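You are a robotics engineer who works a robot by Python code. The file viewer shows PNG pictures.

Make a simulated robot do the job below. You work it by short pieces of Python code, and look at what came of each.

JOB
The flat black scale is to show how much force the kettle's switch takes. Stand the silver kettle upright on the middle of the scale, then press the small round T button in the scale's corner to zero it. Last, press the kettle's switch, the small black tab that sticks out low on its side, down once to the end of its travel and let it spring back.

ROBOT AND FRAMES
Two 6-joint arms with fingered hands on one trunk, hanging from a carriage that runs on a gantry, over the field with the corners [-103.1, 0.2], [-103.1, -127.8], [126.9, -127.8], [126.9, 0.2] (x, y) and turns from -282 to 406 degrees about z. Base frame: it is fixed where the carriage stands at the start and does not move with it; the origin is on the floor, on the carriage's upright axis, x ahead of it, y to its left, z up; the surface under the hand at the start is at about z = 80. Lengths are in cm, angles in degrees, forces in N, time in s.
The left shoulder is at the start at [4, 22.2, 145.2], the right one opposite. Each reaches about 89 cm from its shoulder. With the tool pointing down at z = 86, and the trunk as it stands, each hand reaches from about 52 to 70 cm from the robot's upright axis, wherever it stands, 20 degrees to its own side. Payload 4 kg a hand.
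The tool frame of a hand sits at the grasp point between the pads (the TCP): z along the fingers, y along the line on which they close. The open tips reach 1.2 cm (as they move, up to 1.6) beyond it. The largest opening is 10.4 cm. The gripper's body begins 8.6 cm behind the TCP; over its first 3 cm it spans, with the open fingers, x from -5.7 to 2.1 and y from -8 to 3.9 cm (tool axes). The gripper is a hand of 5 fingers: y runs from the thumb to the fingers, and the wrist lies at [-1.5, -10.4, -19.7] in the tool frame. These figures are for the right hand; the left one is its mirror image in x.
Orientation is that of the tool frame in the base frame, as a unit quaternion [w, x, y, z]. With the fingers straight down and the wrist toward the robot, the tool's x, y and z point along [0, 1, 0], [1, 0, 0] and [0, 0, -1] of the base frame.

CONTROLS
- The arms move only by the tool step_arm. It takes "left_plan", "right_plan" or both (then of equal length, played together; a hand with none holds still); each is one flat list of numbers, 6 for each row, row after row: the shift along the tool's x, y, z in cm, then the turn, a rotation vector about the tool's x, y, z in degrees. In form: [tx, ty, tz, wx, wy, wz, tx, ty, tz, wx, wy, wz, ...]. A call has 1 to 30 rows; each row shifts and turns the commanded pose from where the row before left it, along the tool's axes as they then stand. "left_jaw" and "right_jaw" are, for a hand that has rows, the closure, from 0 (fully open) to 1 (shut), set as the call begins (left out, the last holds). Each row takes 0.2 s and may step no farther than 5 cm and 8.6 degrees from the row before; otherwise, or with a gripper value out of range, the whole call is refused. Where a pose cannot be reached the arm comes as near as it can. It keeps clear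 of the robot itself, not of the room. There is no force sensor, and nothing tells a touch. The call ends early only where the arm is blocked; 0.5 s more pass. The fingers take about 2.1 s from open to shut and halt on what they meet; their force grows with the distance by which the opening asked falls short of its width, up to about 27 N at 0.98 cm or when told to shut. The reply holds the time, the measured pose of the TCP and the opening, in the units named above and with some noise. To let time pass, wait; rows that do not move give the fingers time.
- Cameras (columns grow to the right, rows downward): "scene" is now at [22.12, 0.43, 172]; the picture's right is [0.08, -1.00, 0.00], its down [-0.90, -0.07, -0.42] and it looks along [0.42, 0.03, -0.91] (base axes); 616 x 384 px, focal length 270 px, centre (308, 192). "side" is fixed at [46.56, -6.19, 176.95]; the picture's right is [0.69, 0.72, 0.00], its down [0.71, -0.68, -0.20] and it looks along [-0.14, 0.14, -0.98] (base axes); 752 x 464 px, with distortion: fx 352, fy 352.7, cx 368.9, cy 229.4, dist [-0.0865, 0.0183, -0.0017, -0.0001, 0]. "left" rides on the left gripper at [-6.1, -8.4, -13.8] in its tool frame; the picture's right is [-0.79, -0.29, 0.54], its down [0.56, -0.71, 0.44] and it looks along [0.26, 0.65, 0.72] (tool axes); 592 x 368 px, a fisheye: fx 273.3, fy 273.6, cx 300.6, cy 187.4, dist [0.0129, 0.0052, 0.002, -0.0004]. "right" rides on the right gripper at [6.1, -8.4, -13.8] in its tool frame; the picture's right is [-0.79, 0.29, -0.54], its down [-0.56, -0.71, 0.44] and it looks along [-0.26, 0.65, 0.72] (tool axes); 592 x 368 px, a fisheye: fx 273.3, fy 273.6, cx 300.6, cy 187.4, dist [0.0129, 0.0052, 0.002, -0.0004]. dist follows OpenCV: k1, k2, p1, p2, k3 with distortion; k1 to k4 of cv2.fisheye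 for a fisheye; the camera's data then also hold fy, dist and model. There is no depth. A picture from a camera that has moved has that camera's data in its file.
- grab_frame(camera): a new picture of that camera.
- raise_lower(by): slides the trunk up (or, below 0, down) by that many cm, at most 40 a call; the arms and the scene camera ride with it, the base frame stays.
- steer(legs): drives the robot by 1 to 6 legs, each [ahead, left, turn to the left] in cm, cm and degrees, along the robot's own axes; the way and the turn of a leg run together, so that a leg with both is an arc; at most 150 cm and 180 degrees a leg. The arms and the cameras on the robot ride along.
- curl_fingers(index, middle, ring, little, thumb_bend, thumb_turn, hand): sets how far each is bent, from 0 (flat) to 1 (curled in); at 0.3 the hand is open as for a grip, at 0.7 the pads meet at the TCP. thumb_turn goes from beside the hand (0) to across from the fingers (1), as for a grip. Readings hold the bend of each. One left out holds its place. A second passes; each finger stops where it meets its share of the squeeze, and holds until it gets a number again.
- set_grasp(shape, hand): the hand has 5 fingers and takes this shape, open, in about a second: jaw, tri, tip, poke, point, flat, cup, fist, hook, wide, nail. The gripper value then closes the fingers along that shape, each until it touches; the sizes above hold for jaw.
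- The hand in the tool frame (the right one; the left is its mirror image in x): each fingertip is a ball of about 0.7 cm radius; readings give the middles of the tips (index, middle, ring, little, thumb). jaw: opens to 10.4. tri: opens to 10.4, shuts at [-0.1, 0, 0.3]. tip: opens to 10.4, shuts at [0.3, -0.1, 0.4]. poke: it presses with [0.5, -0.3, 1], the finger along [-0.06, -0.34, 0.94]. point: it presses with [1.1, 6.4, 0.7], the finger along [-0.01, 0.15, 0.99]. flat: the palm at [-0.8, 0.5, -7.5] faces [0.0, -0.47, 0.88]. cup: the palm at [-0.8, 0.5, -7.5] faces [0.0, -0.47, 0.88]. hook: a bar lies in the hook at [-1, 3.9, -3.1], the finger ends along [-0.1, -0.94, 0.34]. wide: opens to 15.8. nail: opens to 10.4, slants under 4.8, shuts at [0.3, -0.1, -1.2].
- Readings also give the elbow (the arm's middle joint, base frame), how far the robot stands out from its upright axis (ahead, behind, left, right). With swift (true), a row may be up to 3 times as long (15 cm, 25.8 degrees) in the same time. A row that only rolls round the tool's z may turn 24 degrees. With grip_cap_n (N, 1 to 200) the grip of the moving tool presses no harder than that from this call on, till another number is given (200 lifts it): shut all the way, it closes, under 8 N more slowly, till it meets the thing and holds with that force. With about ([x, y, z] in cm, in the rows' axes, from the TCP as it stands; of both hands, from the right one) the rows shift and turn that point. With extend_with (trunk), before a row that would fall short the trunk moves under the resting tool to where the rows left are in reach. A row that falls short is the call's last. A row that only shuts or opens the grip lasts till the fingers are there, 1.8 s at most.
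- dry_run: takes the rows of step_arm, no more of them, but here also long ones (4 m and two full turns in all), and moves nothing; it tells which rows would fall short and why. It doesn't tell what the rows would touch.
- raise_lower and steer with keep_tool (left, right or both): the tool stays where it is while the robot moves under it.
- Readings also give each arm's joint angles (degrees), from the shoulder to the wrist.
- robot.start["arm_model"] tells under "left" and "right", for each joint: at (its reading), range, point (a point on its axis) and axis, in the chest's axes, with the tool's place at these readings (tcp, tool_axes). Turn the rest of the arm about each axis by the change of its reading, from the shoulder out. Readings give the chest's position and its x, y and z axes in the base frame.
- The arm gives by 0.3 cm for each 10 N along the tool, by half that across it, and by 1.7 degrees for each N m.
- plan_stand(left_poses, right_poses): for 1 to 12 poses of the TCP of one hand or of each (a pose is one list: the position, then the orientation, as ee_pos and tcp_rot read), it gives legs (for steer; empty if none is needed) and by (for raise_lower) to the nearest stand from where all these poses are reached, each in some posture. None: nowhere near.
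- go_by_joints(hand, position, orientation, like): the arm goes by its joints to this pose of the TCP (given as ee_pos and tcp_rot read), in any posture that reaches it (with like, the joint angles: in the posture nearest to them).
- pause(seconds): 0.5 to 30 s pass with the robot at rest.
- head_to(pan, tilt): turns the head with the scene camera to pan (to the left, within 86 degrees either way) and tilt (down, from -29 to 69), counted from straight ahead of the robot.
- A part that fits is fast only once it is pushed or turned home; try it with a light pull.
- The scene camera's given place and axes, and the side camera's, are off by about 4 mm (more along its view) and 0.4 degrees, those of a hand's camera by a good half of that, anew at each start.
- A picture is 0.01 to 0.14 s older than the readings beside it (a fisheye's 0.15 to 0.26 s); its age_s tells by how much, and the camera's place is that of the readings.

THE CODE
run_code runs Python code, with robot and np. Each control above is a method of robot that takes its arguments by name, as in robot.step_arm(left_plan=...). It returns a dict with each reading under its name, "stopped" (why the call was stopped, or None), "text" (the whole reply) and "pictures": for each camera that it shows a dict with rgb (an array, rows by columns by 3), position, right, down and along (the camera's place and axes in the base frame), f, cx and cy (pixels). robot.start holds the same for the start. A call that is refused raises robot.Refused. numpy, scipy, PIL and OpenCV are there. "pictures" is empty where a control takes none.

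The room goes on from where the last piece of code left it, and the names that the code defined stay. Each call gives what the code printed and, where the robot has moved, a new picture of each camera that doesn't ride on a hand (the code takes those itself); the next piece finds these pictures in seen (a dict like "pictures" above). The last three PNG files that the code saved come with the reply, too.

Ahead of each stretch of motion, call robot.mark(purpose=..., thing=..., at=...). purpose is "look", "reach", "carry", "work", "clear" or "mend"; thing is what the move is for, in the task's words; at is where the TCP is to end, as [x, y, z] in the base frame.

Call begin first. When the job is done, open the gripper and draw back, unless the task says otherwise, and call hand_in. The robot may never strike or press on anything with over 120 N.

Request:
begin()

```text
The code runs in /workdir/runs/start0.
time: 0.0
left_ee_pos: [57.2, 24.26, 102.59]
left_tcp_rot: [0.0, 0.706, 0.708, 0.0]
left_opening: 10.38
left_shape: jaw
left_bend: [0.3, 0.3, 0.3, 0.3, 0.3, 0.98]
left_fingertips: [[-1.03, 5.84, 0.28], [0.97, 5.97, 0.44], [3.06, 5.98, -0.06], [5.48, 5.49, -1.82], [0.0, -5.85, 0.22]]
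left_joint angles: [17.4, -4.3, 0.0, 95.0, -4.2, -75.4, -0.4]
left_elbow: [17.29, 19.57, 113.42]
right_ee_pos: [57.56, -25.2, 100.01]
right_tcp_rot: [0.0, 0.707, 0.707, 0.001]
right_opening: 10.4
right_shape: jaw
right_bend: [0.3, 0.3, 0.3, 0.3, 0.3, 0.98]
right_fingertips: [[1.11, 5.78, 0.29], [-1.07, 5.87, 0.4], [-3.13, 5.93, 0.01], [-5.51, 5.53, -1.83], [-0.01, -5.89, 0.24]]
right_joint angles: [16.8, -3.0, 0.0, 90.9, -3.0, -70.8, -0.1]
right_elbow: [16.8, -20.56, 113.22]
trunk travel left (down, up): [-62.5, 17.5]
robot x, y, heading: [0.04, 0.03, -0.0]
stands out: [65.2, 9.4, 30.7, 31.4]
chest position: [0.0, -0.06, 145.17]
chest axes: [[1.0, 0.0, 0.0], [0.0, 1.0, 0.0], [0.0, 0.0, 1.0]]
head pan, tilt: [4.6, 64.9]
at 0 s; pictures: scene, side
```

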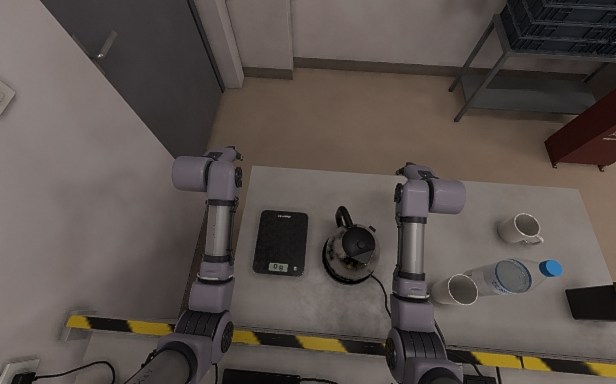

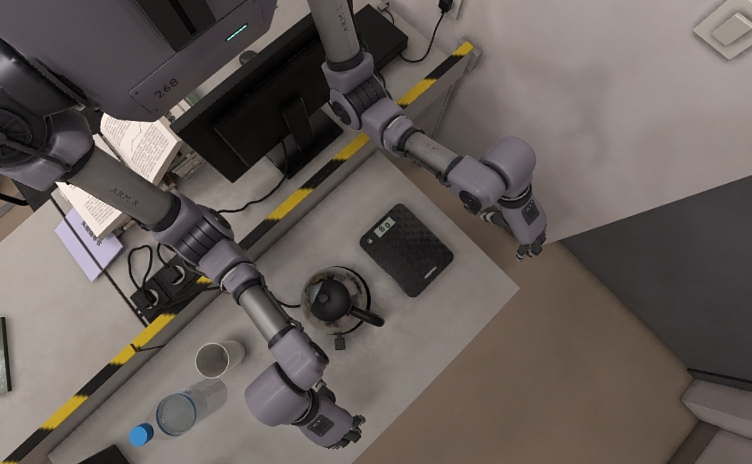

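```python
import numpy as np, cv2, json
from PIL import Image
print(robot.start.keys())
print(robot.start['arm_model'])
P=robot.start['pictures']
for k,v in P.items():
    print(k,{a:(b if a!='rgb' else b.shape) for a,b in v.items()})
def crop(p,box,s,name):
    im=Image.fromarray(p['rgb'] if isinstance(p,dict) else p).crop(box)
    im=im.resize((im.width*s,im.height*s),Image.BICUBIC); im.save(name); return im
crop(P['scene'],(235,170,435,310),6,'a.png')
crop(P['side'],(280,180,480,380),5,'b.png')
r=robot.grab_frame(camera='left'); 
print(r.keys())
L=r['pictures']['left']
r=robot.grab_frame(camera='right'); R=r['pictures']['right']
Image.fromarray(np.vstack([L['rgb'],R['rgb']])).save('c.png')
```

```text
dict_keys(['stopped', 'text', 'time', 'left_ee_pos', 'left_tcp_rot', 'left_opening', 'left_shape', 'left_bend', 'left_fingertips', 'left_joint angles', 'left_elbow', 'right_ee_pos', 'right_tcp_rot', 'right_opening', 'right_shape', 'right_bend', 'right_fingertips', 'right_joint angles', 'right_elbow', 'trunk travel left (down, up)', 'robot x, y, heading', 'stands out', 'chest position', 'chest axes', 'head pan, tilt', 'pictures', 'arm_model'])
{'left': {'at': [17.43, -4.27, 0.0, 94.97, -4.16, -75.38, -0.38], 'range': [[-66.0, 170.0], [-23.0, 147.0], [0.0, 0.0], [2.0, 144.0], [-164.0, 164.0], [-115.0, 115.0], [-172.0, 172.0]], 'point': [[4.0, 15.24, 0.0], [4.0, 22.3, 0.0], [7.08, 21.53, -9.82], [17.17, 19.74, -31.83], [27.46, 19.57, -30.86], [46.84, 25.97, -22.89], [50.15, 25.97, -27.28]], 'axis': [[0.0, -1.0, 0.0], [0.9541, 0.0, 0.2996], [0.0, 0.0, 0.0], [-0.0223, -0.9972, 0.0711], [-0.9246, -0.0064, -0.3808], [0.0053, -1.0, 0.004], [-0.6018, -0.0001, 0.7986]], 'slides': [False, False, False, False, False, False, False], 'tcp': [57.29, 24.47, -42.61], 'tool_axes': [[-0.0001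, 1.0, 0.0], [1.0, 0.0001, 0.0], [0.0, 0.0, -1.0]]}, 'right': {'at': [16.83, -3.01, 0.0, 90.95, -2.99, -70.77, -0.05], 'range': [[-66.0, 170.0], [-23.0, 147.0], [0.0, 0.0], [2.0, 144.0], [-164.0, 164.0], [-115.0, 115.0], [-172.0, 172.0]], 'point': [[4.0, -15.23, 0.0], [4.0, -22.3, 0.0], [6.98, -21.76, -9.87], [16.85, -20.49, -32.02], [27.18, -20.34, -31.88], [47.18, -26.61, -25.47], [50.49, -26.61, -29.86]], 'axis': [[0.0, -1.0, 0.0], [-0.9572, 0.0, -0.2895], [0.0, 0.0, 0.0], [0.0152, -0.9986, -0.0503], [0.9523, -0.0009, 0.3052], [-0.0007, -1.0, -0.0006], [0.6018, 0.0001, -0.7986]], 'slides': [False, False, False, False, False, False, False], 'tcp': [57.62, -25.11, -45.2], 'tool_axes': [[0.0, 1.0, 0.0001], [1.0, 0.0, 0.0], [0.0, 0.0001, -1.0]]}}
scene {'position': array([ 22.12,   0.43, 172.  ]), 'right': array([ 0.0802, -0.9968,  0.    ]), 'down': array([-0.9028, -0.0726, -0.4239]), 'along': array([ 0.4225,  0.034 , -0.9057]), 'f': 269.5, 'cx': 308.0, 'cy': 192.0, 'age_s': 0.027, 'rgb': (384, 616, 3)}
right {'position': array([ 49.23, -19.07, 113.85]), 'right': array([ 0.288 , -0.7887,  0.5431]), 'down': array([-0.7054, -0.5583, -0.4367]), 'along': array([ 0.6476, -0.2574, -0.7172]), 'f': 273.3, 'cx': 300.6, 'cy': 187.4, 'fy': 273.6, 'dist': array([ 0.0129,  0.0052,  0.002 , -0.0004]), 'model': 'fisheye', 'age_s': 0.23, 'rgb': (368, 592, 3)}
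left {'position': array([ 48.98,  18.25, 116.51]), 'right': array([-0.2884, -0.7889, -0.5426]), 'down': array([-0.7059,  0.5581, -0.4362]), 'along': array([ 0.647 ,  0.2572, -0.7178]), 'f': 273.3, 'cx': 300.6, 'cy': 187.4, 'fy': 273.6, 'dist': array([ 0.0129,  0.0052,  0.002 , -0.0004]), 'model': 'fisheye', 'age_s': 0.159, 'rgb': (368, 592, 3)}
side {'position': array([ 46.56,  -6.19, 176.95]), 'right': array([0.6929, 0.7211, 0.    ]), 'down': array([ 0.7072, -0.6795, -0.1955]), 'along': array([-0.141 ,  0.1355, -0.9807]), 'f': 352.0, 'cx': 368.9, 'cy': 229.4, 'fy': 352.7, 'dist': array([-0.0865,  0.0183, -0.0017, -0.0001,  0.    ]), 'model': 'radial', 'age_s': 0.023, 'rgb': (464, 752, 3)}
dict_keys(['stopped', 'text', 'taken', 'pictures'])
at 0 s; pictures: a.png, b.png, c.png
```

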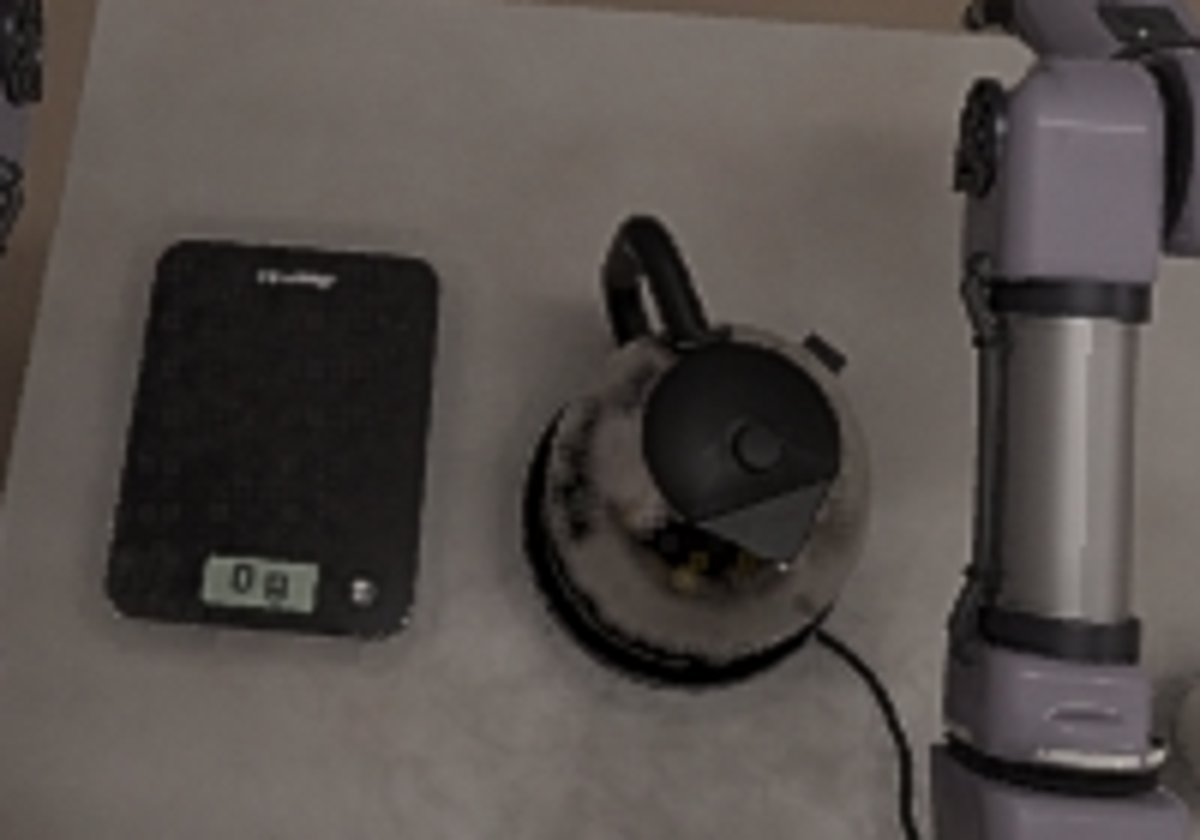

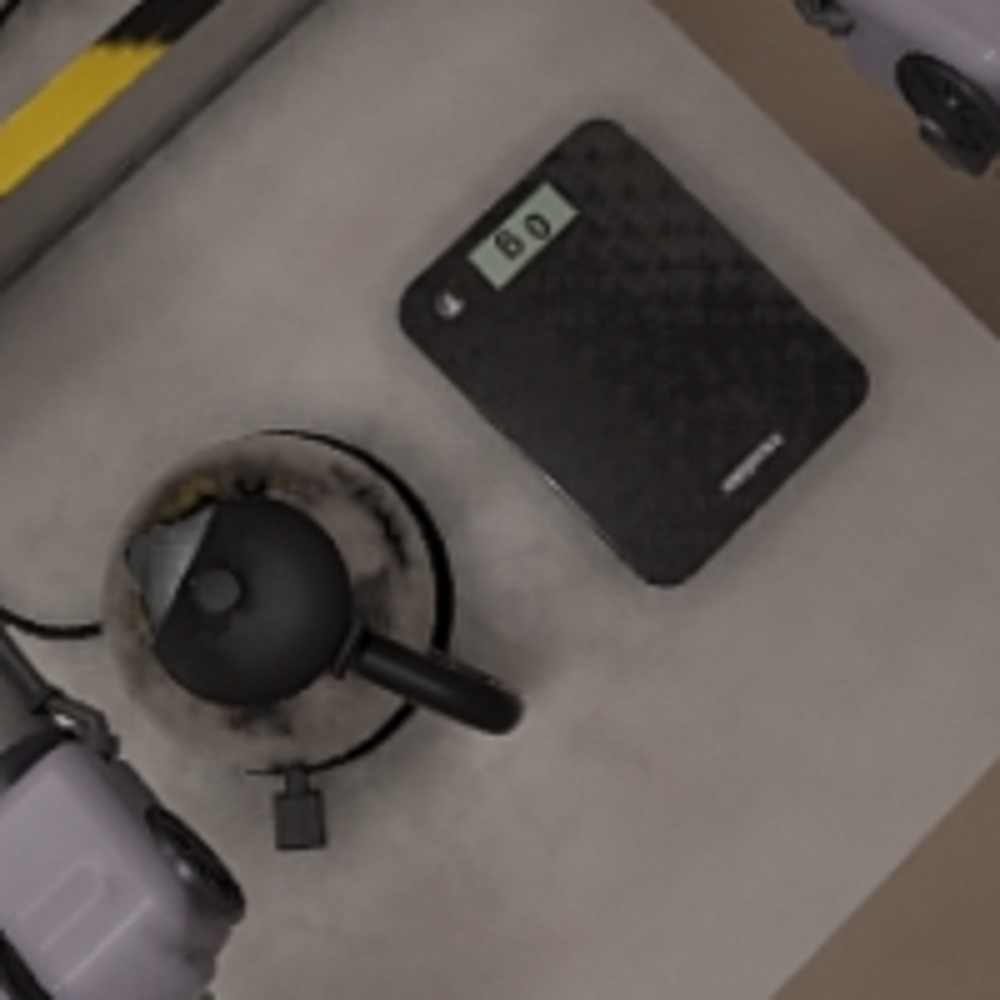

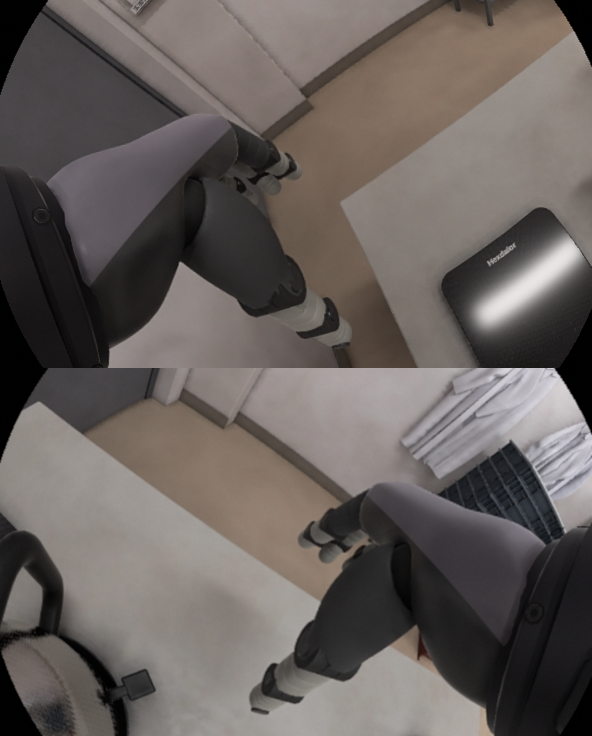

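```python
from scipy.spatial.transform import Rotation as Rot
def ray(p,uv):
    u,v=uv
    fx=p['f']; fy=p.get('fy',fx)
    K=np.array([[fx,0,p['cx']],[0,fy,p['cy']],[0,0,1.]])
    pt=np.array([[[u,v]]],float)
    m=p.get('model')
    if m=='fisheye':
        xd=(u-p['cx'])/fx; yd=(v-p['cy'])/fy; td=np.hypot(xd,yd); k=p['dist']; t=td
        for _ in range(20):
            t=td/(1+k[0]*t**2+k[1]*t**4+k[2]*t**6+k[3]*t**8)
        c=np.array([np.sin(t)*xd/max(td,1e-9),np.sin(t)*yd/max(td,1e-9),np.cos(t)])
    elif m=='radial':
        x,y=cv2.undistortPoints(pt,K,np.array(p['dist']))[0,0]; c=np.array([x,y,1.])
    else:
        c=np.array([(u-p['cx'])/fx,(v-p['cy'])/fy,1.])
    d=c[0]*np.array(p['right'])+c[1]*np.array(p['down'])+c[2]*np.array(p['along'])
    return np.array(p['position'],float),d/np.linalg.norm(d)
def proj(p,X):
    X=np.atleast_2d(np.array(X,float))-np.array(p['position'])
    x=X@np.array(p['right']);y=X@np.array(p['down']);z=X@np.array(p['along'])
    fx=p['f']; fy=p.get('fy',fx); m=p.get('model')
    if m=='fisheye':
        rr=np.hypot(x,y); t=np.arctan2(rr,z);k=p['dist']
        td=t*(1+k[0]*t**2+k[1]*t**4+k[2]*t**6+k[3]*t**8)
        a=td*x/rr;b=td*y/rr
    elif m=='radial':
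        a=x/z;b=y/z;k1,k2,p1,p2,k3=p['dist'];r2=a*a+b*b
        g=1+k1*r2+k2*r2**2+k3*r2**3
        a,b=a*g+2*p1*a*b+p2*(r2+2*a*a), b*g+p1*(r2+2*b*b)+2*p2*a*b
    else: a=x/z;b=y/z
    return np.c_[fx*a+p['cx'],fy*b+p['cy']]
def onz(p,uv,z):
    o,d=ray(p,uv); return o+d*(z-o[2])/d[2]
def tri(*obs):
    A=np.zeros((3,3));b=np.zeros(3);rs=[]
    for p,uv in obs:
        o,d=ray(p,uv);M=np.eye(3)-np.outer(d,d);A+=M;b+=M@o;rs.append((o,d))
    X=np.linalg.solve(A,b)
    return X.round(2),[round(float(np.linalg.norm(np.cross(X-o,d))),2) for o,d in rs]
np.set_printoptions(precision=2,suppress=True)
S0=P['scene'];D0=P['side'];L0=L;R0=R
sa=lambda x,y:(235+(x+.5)/6-.5,170+(y+.5)/6-.5)
sb=lambda x,y:(280+(x+.5)/5-.5,180+(y+.5)/5-.5)
print('T',tri((S0,sa(364,591)),(D0,sb(449,304))))
print('knob',tri((S0,sa(757,447)),(D0,sb(219,589))))
print('logo',tri((S0,sa(297,277)),(D0,sb(752,462))),tri((S0,sa(297,277)),(D0,sb(752,462)),(L0,(501.5,253.5))))
print('disp',tri((S0,sa(260,585)),(D0,sb(523,235))))
print('tab',tri((D0,sb(300,818)),(R0,(138,684-368))))
print('table corner',tri((S0,(251,166)),(D0,(519,288)),(L0,(341,203)),(R0,(40,402-368))))
print('spout',tri((S0,sa(783,568)),(D0,sb(130,555))))
crop(R0,(0,140,200,368),5,'c.png')
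crop(L0,(400,180,592,368),5,'a.png')
def gam(im,g=0.55):
    return (255*(np.asarray(im)/255.)**g).astype(np.uint8)
crop(gam(D0['rgb']),(290,255,400,365),9,'b.png')
```

```text
T (array([35.77,  5.  , 85.83]), [0.54, 0.54])
knob (array([ 40.02, -12.06, 104.54]), [0.54, 0.54])
logo (array([52.6 , 10.5 , 86.05]), [0.51, 0.51]) (array([53.04, 10.89, 84.1 ]), [0.5, 0.68, 0.22])
disp (array([35.74, 10.49, 85.21]), [0.55, 0.55])
tab (array([ 49.58, -19.14,  84.74]), [0.24, 0.24])
table corner (array([74.11, 26.29, 79.57]), [1.1, 0.73, 0.37, 0.31])
spout (array([ 35.91, -14.13, 100.06]), [0.69, 0.69])
at 0 s; pictures: c.png, a.png, b.png
```

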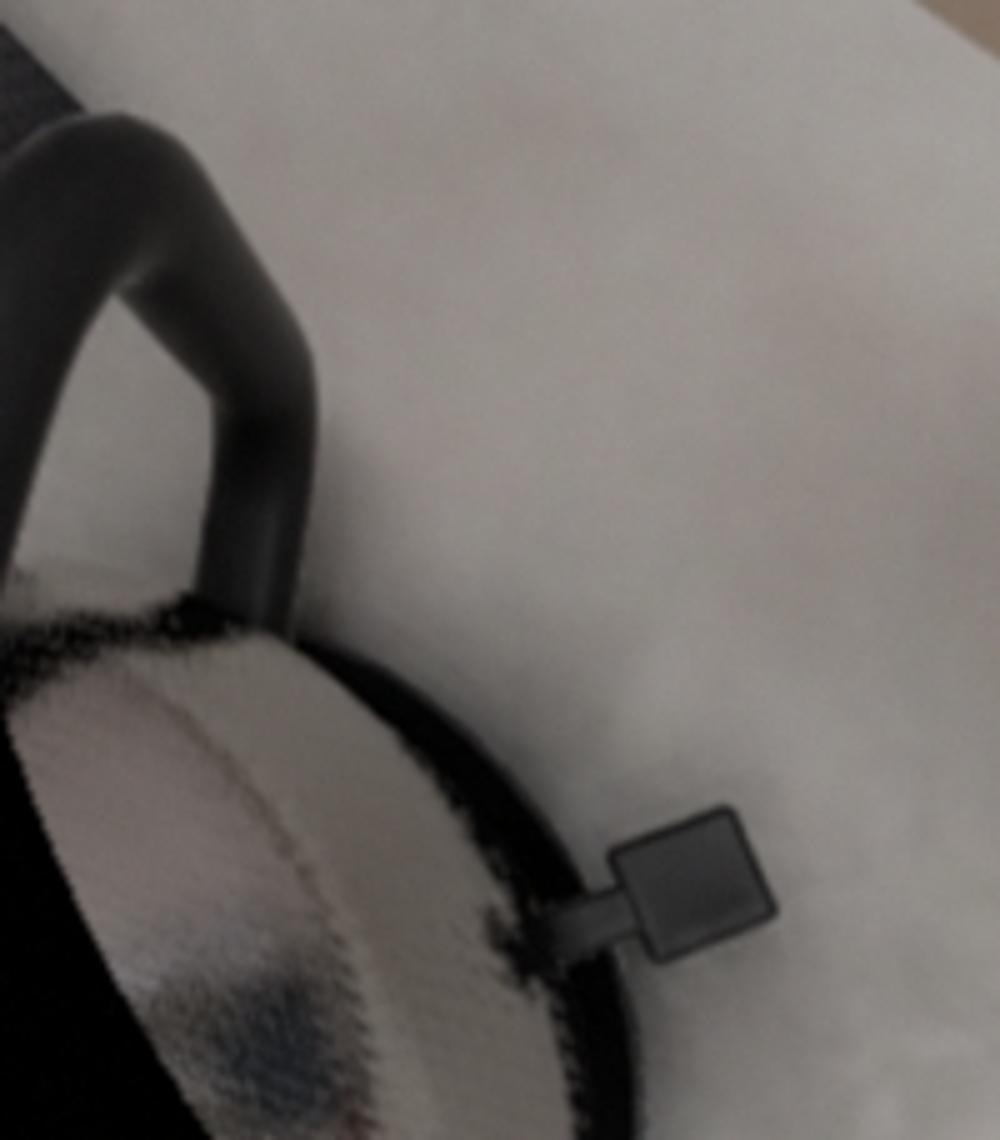

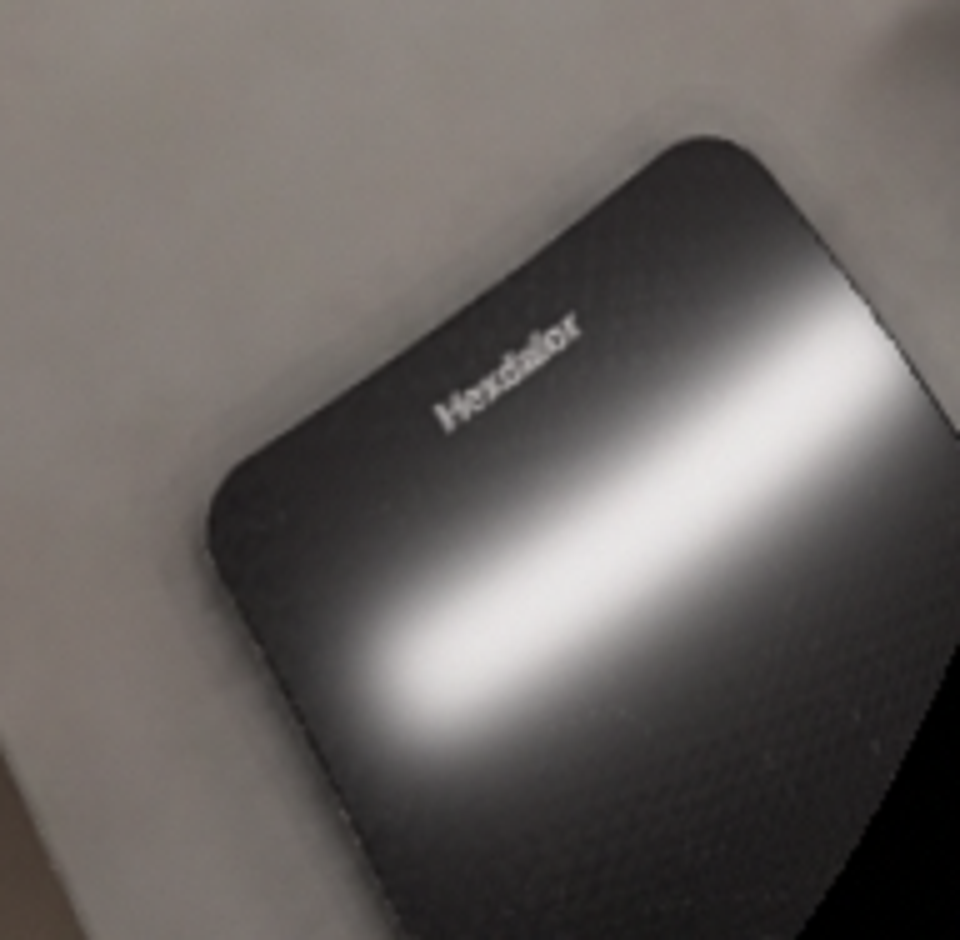

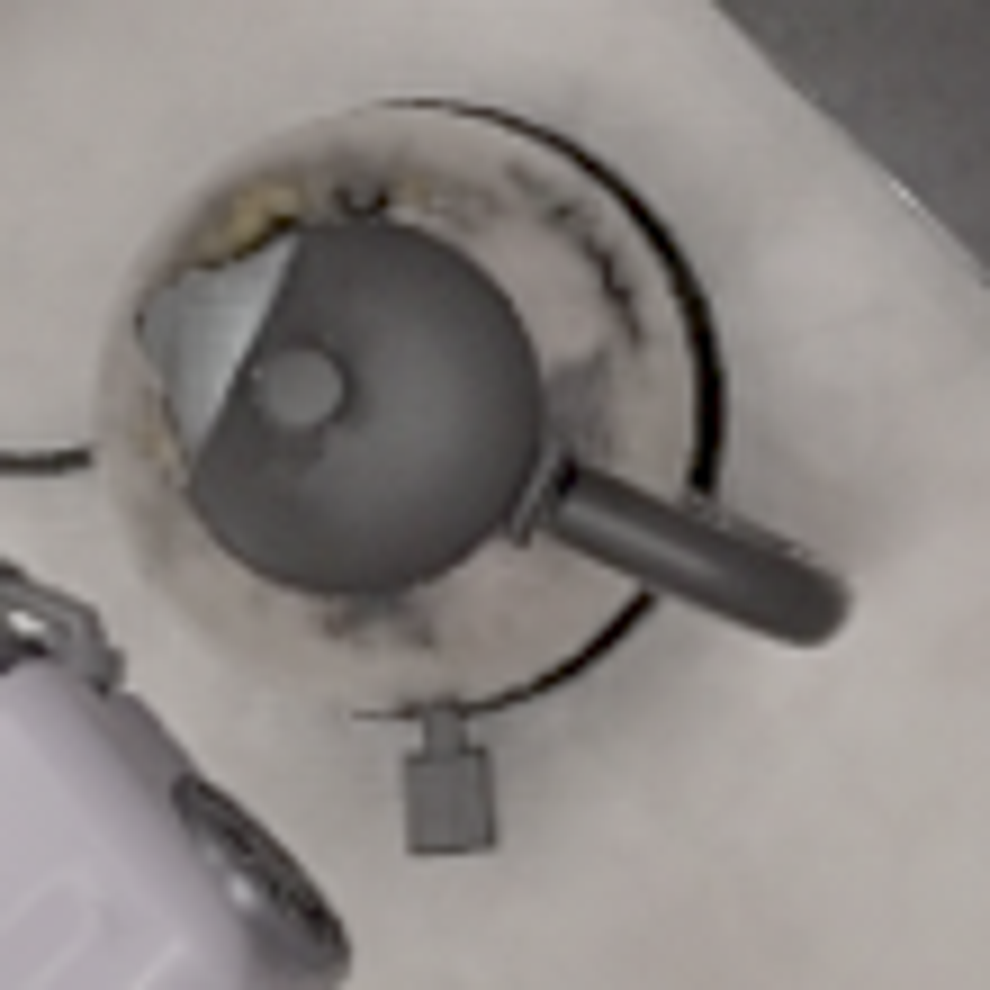

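```python
def avg(cam,n=6):
    ps=[robot.grab_frame(camera=cam)['pictures'][cam] for _ in range(n)]
    p=dict(ps[0]); p['f32']=np.mean([q['rgb'].astype(np.float32) for q in ps],0); p['rgb']=p['f32'].round().astype(np.uint8)
    for k in ['position','right','down','along']:
        p[k]=np.mean([q[k] for q in ps],0)
    return p
S0=avg('scene');D0=avg('side');L0=avg('left');R0=avg('right')
def view(p,box,s,name,g=0.55,pts=None,grid=10):
    x0,y0,x1,y1=box
    im=p['f32'] if 'f32' in p else p['rgb'].astype(np.float32)
    im=255*(im[y0:y1,x0:x1]/255.)**g
    im=np.clip(cv2.resize(im,None,fx=s,fy=s,interpolation=cv2.INTER_CUBIC),0,255).astype(np.uint8).copy()
    f=lambda u,v:(int(round((u-x0+.5)*s-.5)),int(round((v-y0+.5)*s-.5)))
    if grid:
        for u in range((x0//grid+1)*grid,x1,grid):
            a=f(u,y0); cv2.line(im,(a[0],0),(a[0],8),(255,255,0),1); cv2.putText(im,str(u),(a[0]-12,20),0,0.38,(255,255,0),1)
        for v in range((y0//grid+1)*grid,y1,grid):
            a=f(x0,v); cv2.line(im,(0,a[1]),(8,a[1]),(255,255,0),1); cv2.putText(im,str(v),(10,a[1]+4),0,0.38,(255,255,0),1)
    if pts is not None:
        for col,X in pts:
            for u,v in proj(p,X):
                if abs(u)<3000 and abs(v)<3000: cv2.circle(im,f(u,v),1 if len(np.atleast_2d(X))>30 else 3,col,-1)
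    Image.fromarray(im).save(name)
view(S0,(245,195,395,295),8,'a.png')
view(D0,(295,195,465,360),6,'b.png')
view(R0,(0,20,200,368),3,'c.png',g=0.7)
```

```text
at 0 s; pictures: a.png, b.png, c.png
```

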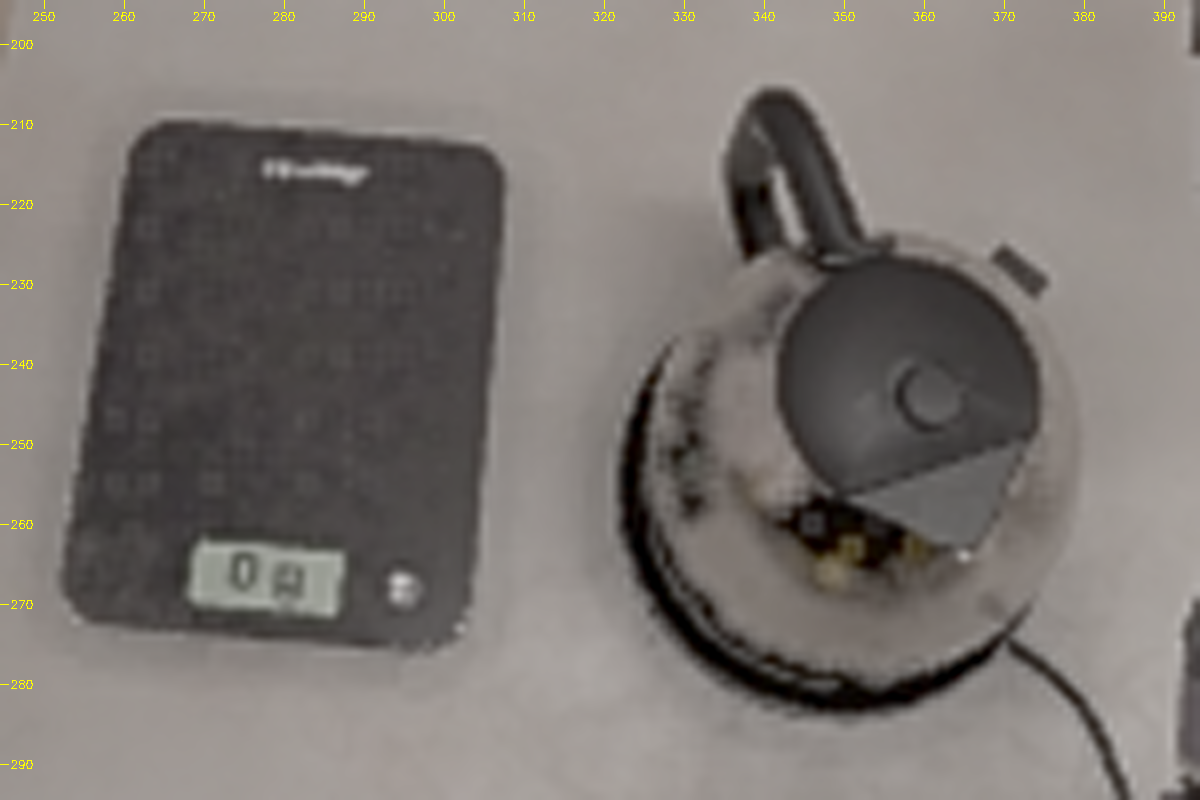

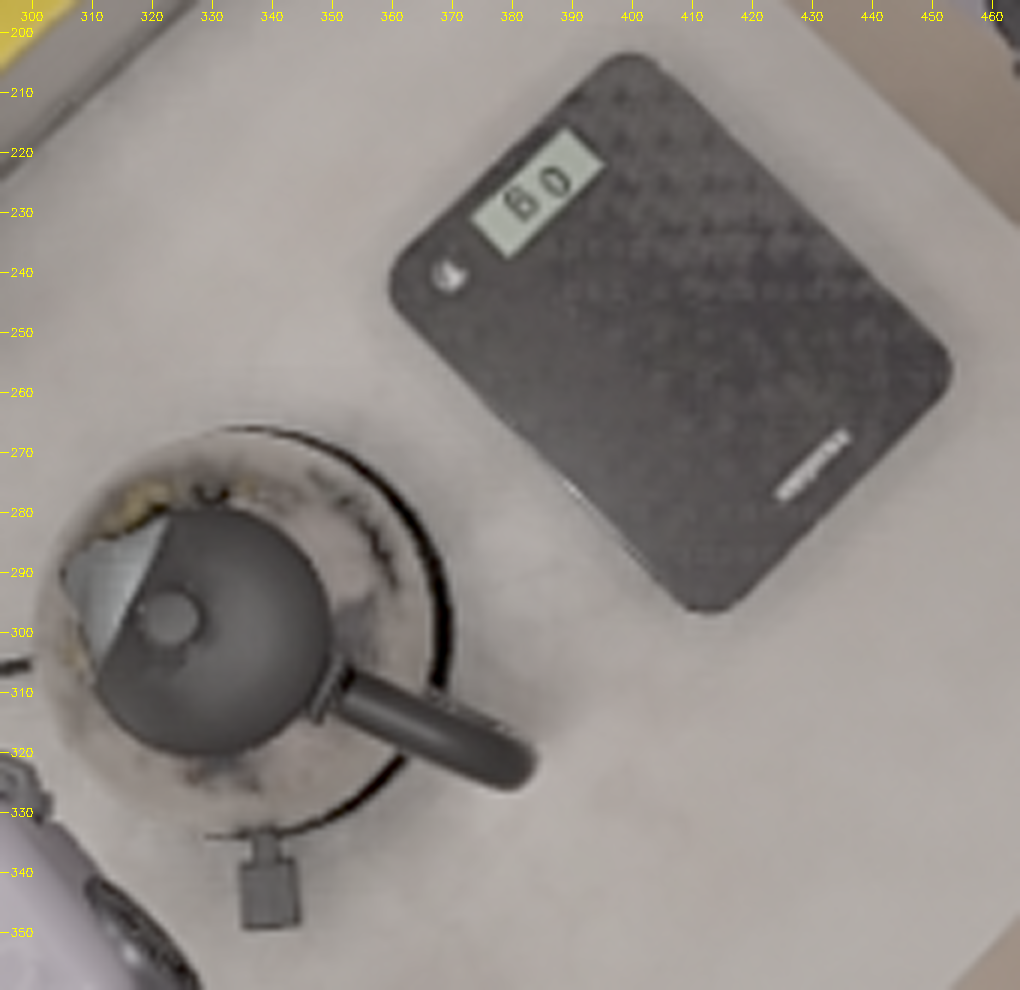

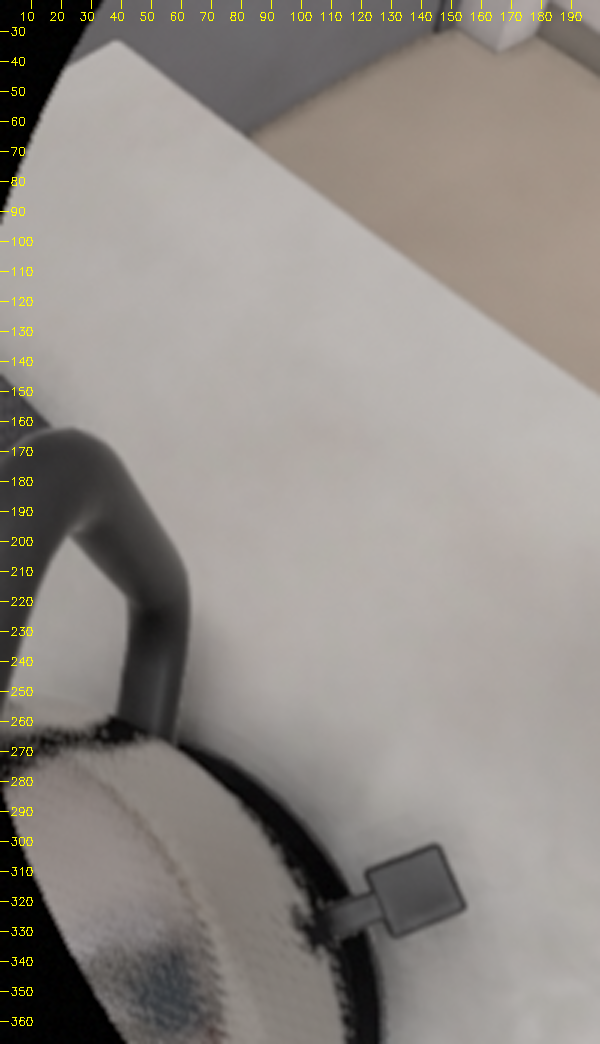

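```python
view(S0,(0,0,616,384),2,'a.png',grid=50,g=0.7)
view(D0,(0,0,752,464),2,'b.png',grid=50,g=0.7)
view(L0,(300,150,592,368),4,'c.png',g=0.7)
```

```text
at 0 s; pictures: a.png, b.png, c.png
```

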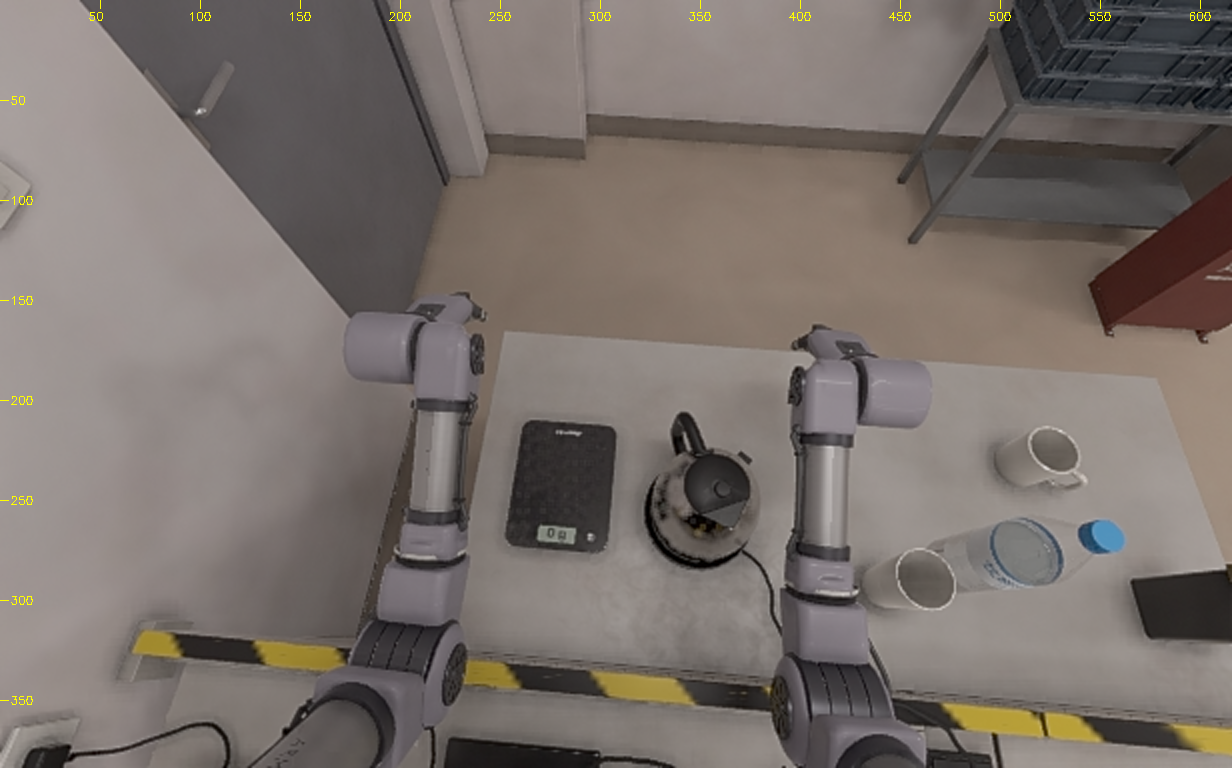

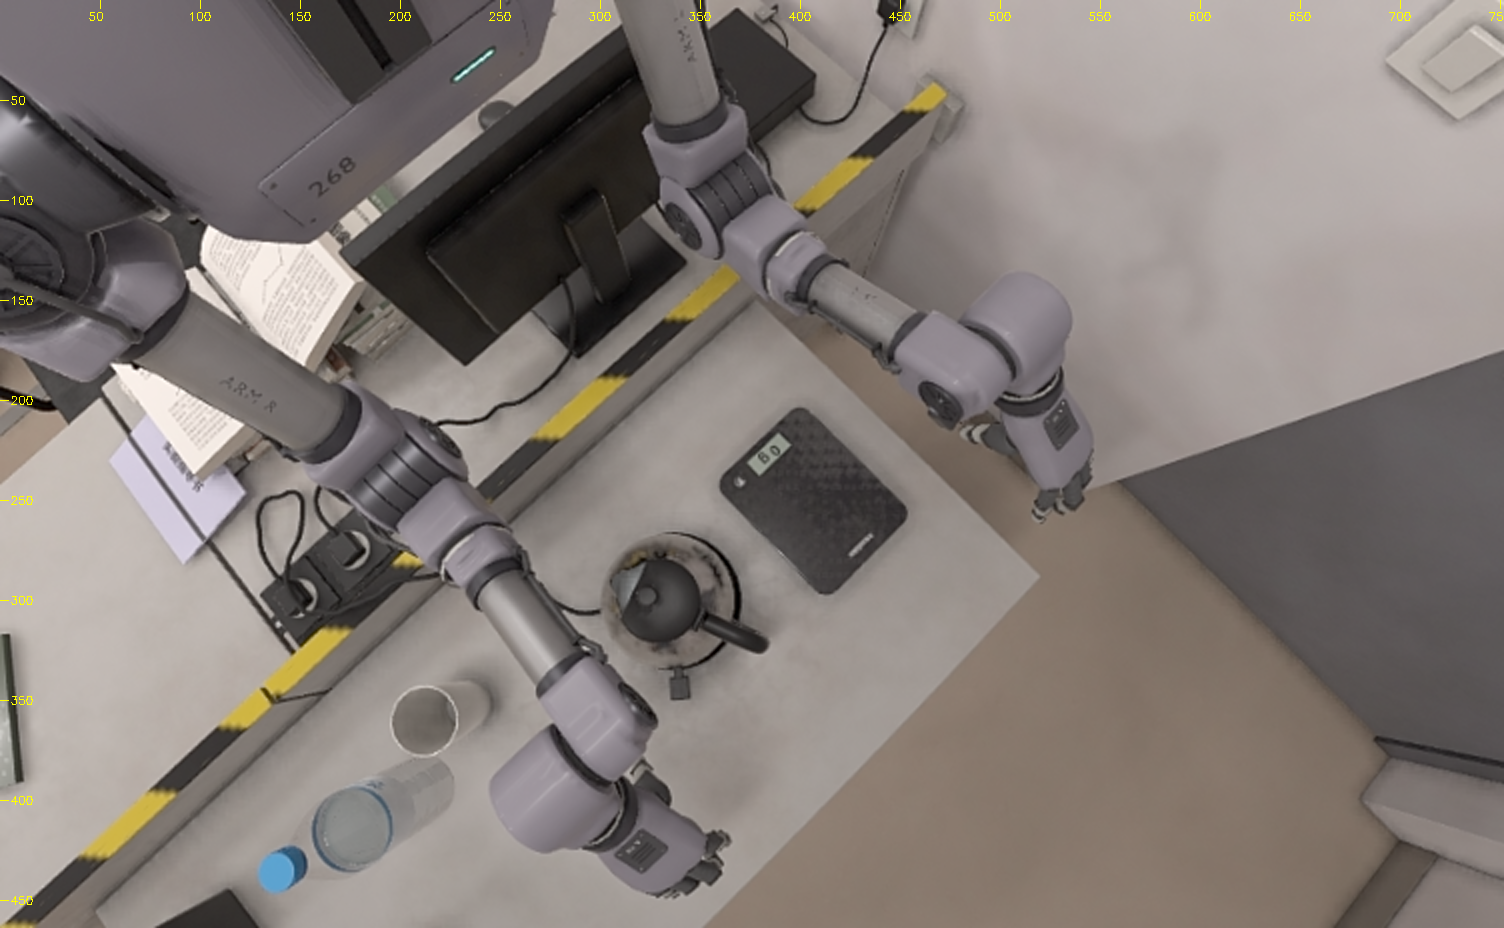

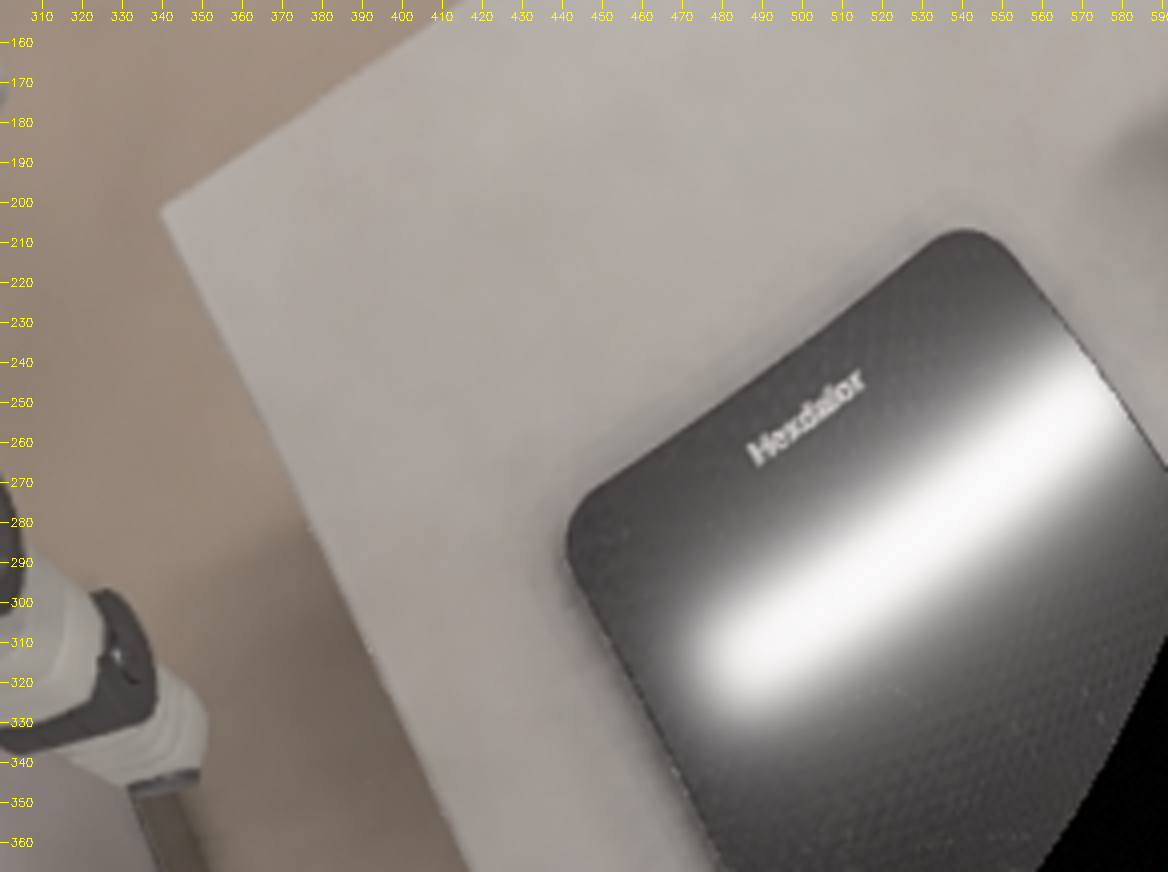

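```python
from scipy.optimize import least_squares
from scipy.ndimage import map_coordinates, gaussian_filter
def px(box,s): return lambda x,y:np.array([box[0]+(x+.5)/s-.5,box[1]+(y+.5)/s-.5])
def corr(p,c):
    # c: rotvec(deg, cam axes), trans (cm, cam axes)
    q=dict(p); M=np.c_[p['right'],p['down'],p['along']]
    U,_,Vt=np.linalg.svd(M); M=U@Vt
    M2=M@Rot.from_rotvec(np.radians(c[:3])).as_matrix()
    q['right'],q['down'],q['along']=M2.T; q['position']=np.array(p['position'])+M@c[3:6]; return q
def edge_pts(p,uvs,rng=3.0,sign=0,sig=0.6,minc=4):
    g=gaussian_filter((p['f32'] if 'f32' in p else p['rgb'].astype(np.float32)).mean(2),sig)
    uvs=np.array(uvs); t=np.gradient(uvs,axis=0); t/=np.linalg.norm(t,axis=1)[:,None]; n=np.c_[-t[:,1],t[:,0]]
    s=np.arange(-rng,rng+.01,.1); out=[]
    for a,b in zip(uvs,n):
        q=a+s[:,None]*b
        if q.min()<1 or q[:,0].max()>g.shape[1]-2 or q[:,1].max()>g.shape[0]-2: continue
        v=map_coordinates(g,[q[:,1],q[:,0]],order=3,prefilter=True) if False else map_coordinates(g,[q[:,1],q[:,0]],order=1)
        d=gaussian_filter(np.gradient(v),4)*10
        d=np.abs(d) if sign==0 else d*sign
        i=d.argmax()
        if 2<i<len(s)-3 and d[i]>minc: out.append(q[i])
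    return np.array(out)
def seg(a,b,n=15): return np.linspace(a,b,n)
a8=px((245,195),8); b6=px((295,195),6); l4=px((300,150),4); r3=px((0,20),3); f2=px((0,0),2); r5=px((0,140),5)
cams={'S':S0,'D':D0,'L':L0,'R':R0}
E=[] # (cam, line id, pts)
def addE(c,id,*uv,rng=3,minc=2.5):
    uvs=np.vstack([seg(a,b,10)[:-1] for a,b in zip(uv[:-1],uv[1:])])
    e=edge_pts(cams[c],uvs,rng,minc=minc); E.append((c,id,e)); print(c,id,len(e),end='; ')
addE('S','sf',a8(180,121),a8(460,140));addE('S','sl',a8(126,170),a8(64,570));addE('S','sr',a8(505,200),a8(472,600));addE('S','sn',a8(110,624),a8(410,650))
addE('D','sf',b6(745,598),b6(935,408));addE('D','sl',b6(675,78),b6(935,332));addE('D','sr',b6(405,322),b6(670,595));addE('D','sn',b6(410,243),b6(595,68))
addE('L','sf',l4(610,481),l4(770,367),l4(920,250));addE('L','sl',l4(578,592),l4(650,728),l4(712,858));addE('L','sr',l4(1020,262),l4(1160,458))
addE('R','sf',r3(3,378),r3(45,421))
addE('S','tf',f2(515,332),f2(780,350));addE('S','tf',f2(940,362),f2(1140,377));addE('S','tl',f2(502,340),f2(478,460))
addE('D','tf',f2(1030,586),f2(720,912));addE('D','tl',f2(1030,567),f2(790,330))
addE('L','tf',l4(175,197),l4(300,106),l4(440,12));addE('L','tl',l4(170,232),l4(320,545),l4(462,855))
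addE('R','tf',r3(130,48),r3(350,209),r3(590,388));addE('R','tl',r3(75,62),r3(108,43))
PT={ 'dTL':[('S',a8(198,539)),('D',b6(605,165))],'dTR':[('S',a8(345,552)),('D',b6(508,258))],'dBR':[('S',a8(337,618)),('D',b6(470,217))],'dBL':[('S',a8(187,605)),('D',b6(567,126))],
 'logo':[('S',a8(315.5,171)),('D',b6(813,466)),('L',l4(807,417))],
 'T':[('S',a8(402,589)),('D',b6(448,274))],'knob':[('S',a8(931,397)),('D',b6(172,617))],
 't1':[('S',a8(1005,245)),('D',b6(300,927)),('R',r5(730,803))],'t2':[('S',a8(1048,280)),('D',b6(243,930)),('R',r5(779,913))],
 't3':[('D',b6(240,862)),('R',r5(661,965))],'t4':[('D',b6(295,860)),('R',r5(608,851))],
 'cap':[('S',f2(1101,536)),('D',f2(278,872))],'cup':[('S',f2(926,579)),('D',f2(424,721))],
 'tie':[('S',f2(1043,713)),('D',f2(275,700))]}
names=list(PT); X0=np.array([tri(*[(cams[c],uv) for c,uv in PT[n]])[0] for n in names])
def unpack(v):
    C={k:v[6*i:6*i+6] for i,k in enumerate('SDLR')}; m=v[24:34]; X=v[34:].reshape(-1,3); return C,m,X
def lines(m):
    cx,cy,yaw,hl,hw,zs,tx,ty,tyaw,zt=m
    e=np.array([np.cos(np.radians(yaw)),np.sin(np.radians(yaw)),0]);f=np.array([-e[1],e[0],0]);c=np.array([cx,cy,zs])
    e2=np.array([np.cos(np.radians(tyaw)),np.sin(np.radians(tyaw)),0]);f2_=np.array([-e2[1],e2[0],0]);t=np.array([tx,ty,zt])
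    return {'sf':(c+hl*e,f),'sn':(c-hl*e,f),'sl':(c+hw*f,e),'sr':(c-hw*f,e),'tf':(t,f2_),'tl':(t,e2)}
def rays(p,uvs): return np.array([ray(p,uv)[1] for uv in uvs])
def camrays(p,uvs):
    M=np.c_[p['right'],p['down'],p['along']]; return rays(p,uvs)@M
ER=[(c,id,camrays(cams[c],e)) for c,id,e in E if len(e)]
def res(v):
    C,m,X=unpack(v); Q={k:corr(cams[k],C[k]) for k in C}; ln=lines(m); r=[]
    for k in C:
        s=1 if k in 'SD' else .6
        r+=list(C[k][:3]/(0.3*s))+list(C[k][3:]/(np.array([.3,.3,.5])*s))
    for c,id,cr in ER:
        q=Q[c]; d=cr@np.array([q['right'],q['down'],q['along']]); a,u=ln[id]; n=np.cross(a-q['position'],u); n/=np.linalg.norm(n)
        r+=list(d@n*q['f']/0.35/np.sqrt(len(cr)/2))
    for n,x in zip(names,X):
        for c,uv in PT[n]: r+=list((proj(Q[c],x)[0]-uv)/(0.45 if n!='tie' else 3))
        if n[0]=='d' or n=='logo': r.append((x[2]-m[5])/0.05)
    r.append((m[9]-80)/0.5)
    return np.array(r)
v0=np.r_[np.zeros(24),[45,10.7,0,10.5,8,82.5,74,26,0,80],X0.ravel()]
sol=least_squares(res,v0,loss='soft_l1'); C,m,X=unpack(sol.x)
print();print(sol.cost,len(sol.fun));print(C);print(m)
sd=np.sqrt(np.diag(np.linalg.inv(sol.jac.T@sol.jac)));print(sd[24:34])
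for n,x,s in zip(names,X,sd[34:].reshape(-1,3)):print(n,x,s)
```

```text
S sf 9; S sl 9; S sr 9; S sn 7; D sf 9; D sl 9; D sr 9; D sn 9; L sf 18; L sl 17; L sr 9; R sf 7; S tf 9; S tf 9; S tl 9; D tf 9; D tl 9; L tf 18; L tl 18; R tf 18; R tl 9; 
22.60052623496947 321
{'S': array([-0.4 ,  0.32,  0.05,  0.07,  0.1 , -0.22]), 'D': array([-0.02,  0.26,  0.06,  0.14,  0.08,  0.08]), 'L': array([-0.15, -0.01, -0.04,  0.06,  0.11,  0.17]), 'R': array([ 0.05, -0.01,  0.16,  0.08, -0.07, -0.13])}
[44.3  10.83  0.01 10.95  8.43 81.94 73.97 26.09 -0.11 80.17]
[0.2  0.18 0.31 0.07 0.06 0.37 0.29 0.23 0.17 0.34]
dTL [37.02 13.92 81.94] [0.23 0.21 0.38]
dTR [37.    7.74 81.94] [0.22 0.2  0.38]
dBR [34.4   7.8  81.94] [0.22 0.2  0.38]
dBL [34.44 13.97 81.94] [0.23 0.21 0.38]
logo [53.3  10.83 81.95] [0.22 0.18 0.38]
T [35.67  5.23 82.2 ] [0.22 0.21 0.79]
knob [ 40.05 -12.52 102.33] [0.19 0.19 0.58]
t1 [ 51.71 -18.98  84.09] [0.21 0.18 0.71]
t2 [ 50.23 -20.89  83.89] [0.21 0.2  0.66]
t3 [ 47.98 -19.28  82.26] [0.21 0.19 1.16]
t4 [ 49.51 -17.28  83.98] [0.2  0.18 0.93]
cap [ 35.95 -53.61 110.3 ] [0.22 0.58 0.71]
cup [ 31.94 -42.02  93.39] [0.23 0.44 0.82]
tie [ 16.71 -55.95  90.46] [0.92 2.28 3.75]
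at 0 s; pictures: none, as the robot has not moved
```

```python
CC=C; Q={k:corr(cams[k],C[k]) for k in C}; SC=m.copy()
def circ(c,r,z,n=120):
    a=np.linspace(0,2*np.pi,n); return np.c_[c[0]+r*np.cos(a),c[1]+r*np.sin(a),np.full(n,z)]
def fitcirc(obs,x0):
    def f(v):
        r=[]
        for c,uv in obs:
            X=onz(Q[c],uv,v[3]); r.append(np.hypot(*(X[:2]-v[:2]))-v[2])
        return r
    s=least_squares(f,x0); return s.x,np.round(s.fun,2)
lid=[('S',a8(*p)) for p in [(777,370),(800,305),(850,268),(900,258),(970,278),(1025,340),(1040,400),(795,445),(835,492)]]+[('D',b6(*p)) for p in [(210,507),(280,535),(325,595),(331,640),(300,710),(255,745),(200,756),(135,735),(100,692)]]
print('lid',fitcirc(lid,[41,-12,5,99]))
base=[('S',a8(*p)) for p in [(620,490),(640,390),(640,580),(700,660),(770,700),(850,712),(940,692),(1000,648)]]+[('D',b6(*p)) for p in [(240,425),(320,440),(390,485),(435,550),(453,630),(395,775),(340,820),(290,838)]]+[('R',r5(*p)) for p in [(340,650),(450,725),(520,800),(570,870),(622,1000),(640,1100)]]
print('base',fitcirc(base,[41,-12,9,81]))
# handle direction from side cam
for z in (96,98,100):
    print(z,onz(Q['D'],b6(352,688),z),onz(Q['D'],b6(510,762),z),onz(Q['S'],a8(838,235),z),onz(Q['S'],a8(775,110),z))
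print('upper corner',tri((Q['S'],a8(770,115)),(Q['D'],b6(510,762)),(Q['R'],r5(105,205))))
print('lower corner',tri((Q['S'],a8(745,172)),(Q['R'],r5(262,385))))
print('lower attach',tri((Q['S'],a8(764,252)),(Q['R'],r5(245,620))))
```

```text
lid (array([ 41.04, -12.16,   4.43,  99.91]), array([ 0.01,  0.04,  0.  ,  0.03,  0.05, -0.01,  0.04,  0.02,  0.09,
       -0.02, -0.14, -0.  ,  0.05, -0.05, -0.04, -0.02,  0.02, -0.07]))
base (array([ 41.06, -12.16,   8.93,  82.89]), array([-0.03, -0.01,  0.07,  0.1 ,  0.03, -0.09, -0.07, -0.05,  0.1 ,
       -0.04, -0.06, -0.04,  0.03, -0.  ,  0.13,  0.13, -0.05, -0.1 ,
       -0.09, -0.01,  0.  ,  0.06]))
96 [46.09 -9.97 96.  ] [52.16 -7.6  96.  ] [ 47.48 -10.27  96.  ] [52.24 -7.83 96.  ]
98 [46.11 -9.88 98.  ] [52.03 -7.56 98.  ] [46.81 -9.99 98.  ] [51.45 -7.61 98.  ]
100 [ 46.12  -9.78 100.  ] [ 51.89  -7.53 100.  ] [ 46.14  -9.71 100.  ] [ 50.65  -7.4  100.  ]
upper corner (array([51.95, -7.59, 96.3 ]), [0.04, 0.19, 0.16])
lower corner (array([52.48, -7.51, 88.24]), [0.02, 0.02])
lower attach (array([49.35, -8.88, 86.19]), [0.52, 0.52])
at 0 s; pictures: none, as the robot has not moved
```

```python
KC=np.array([41.05,-12.16])
view(Q['R'],(0,150,110,290),8,'a.png',g=0.5)
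view(Q['S'],(325,198,385,290),13,'b.png',g=0.45,grid=5)
```

```text
at 0 s; pictures: a.png, b.png
```

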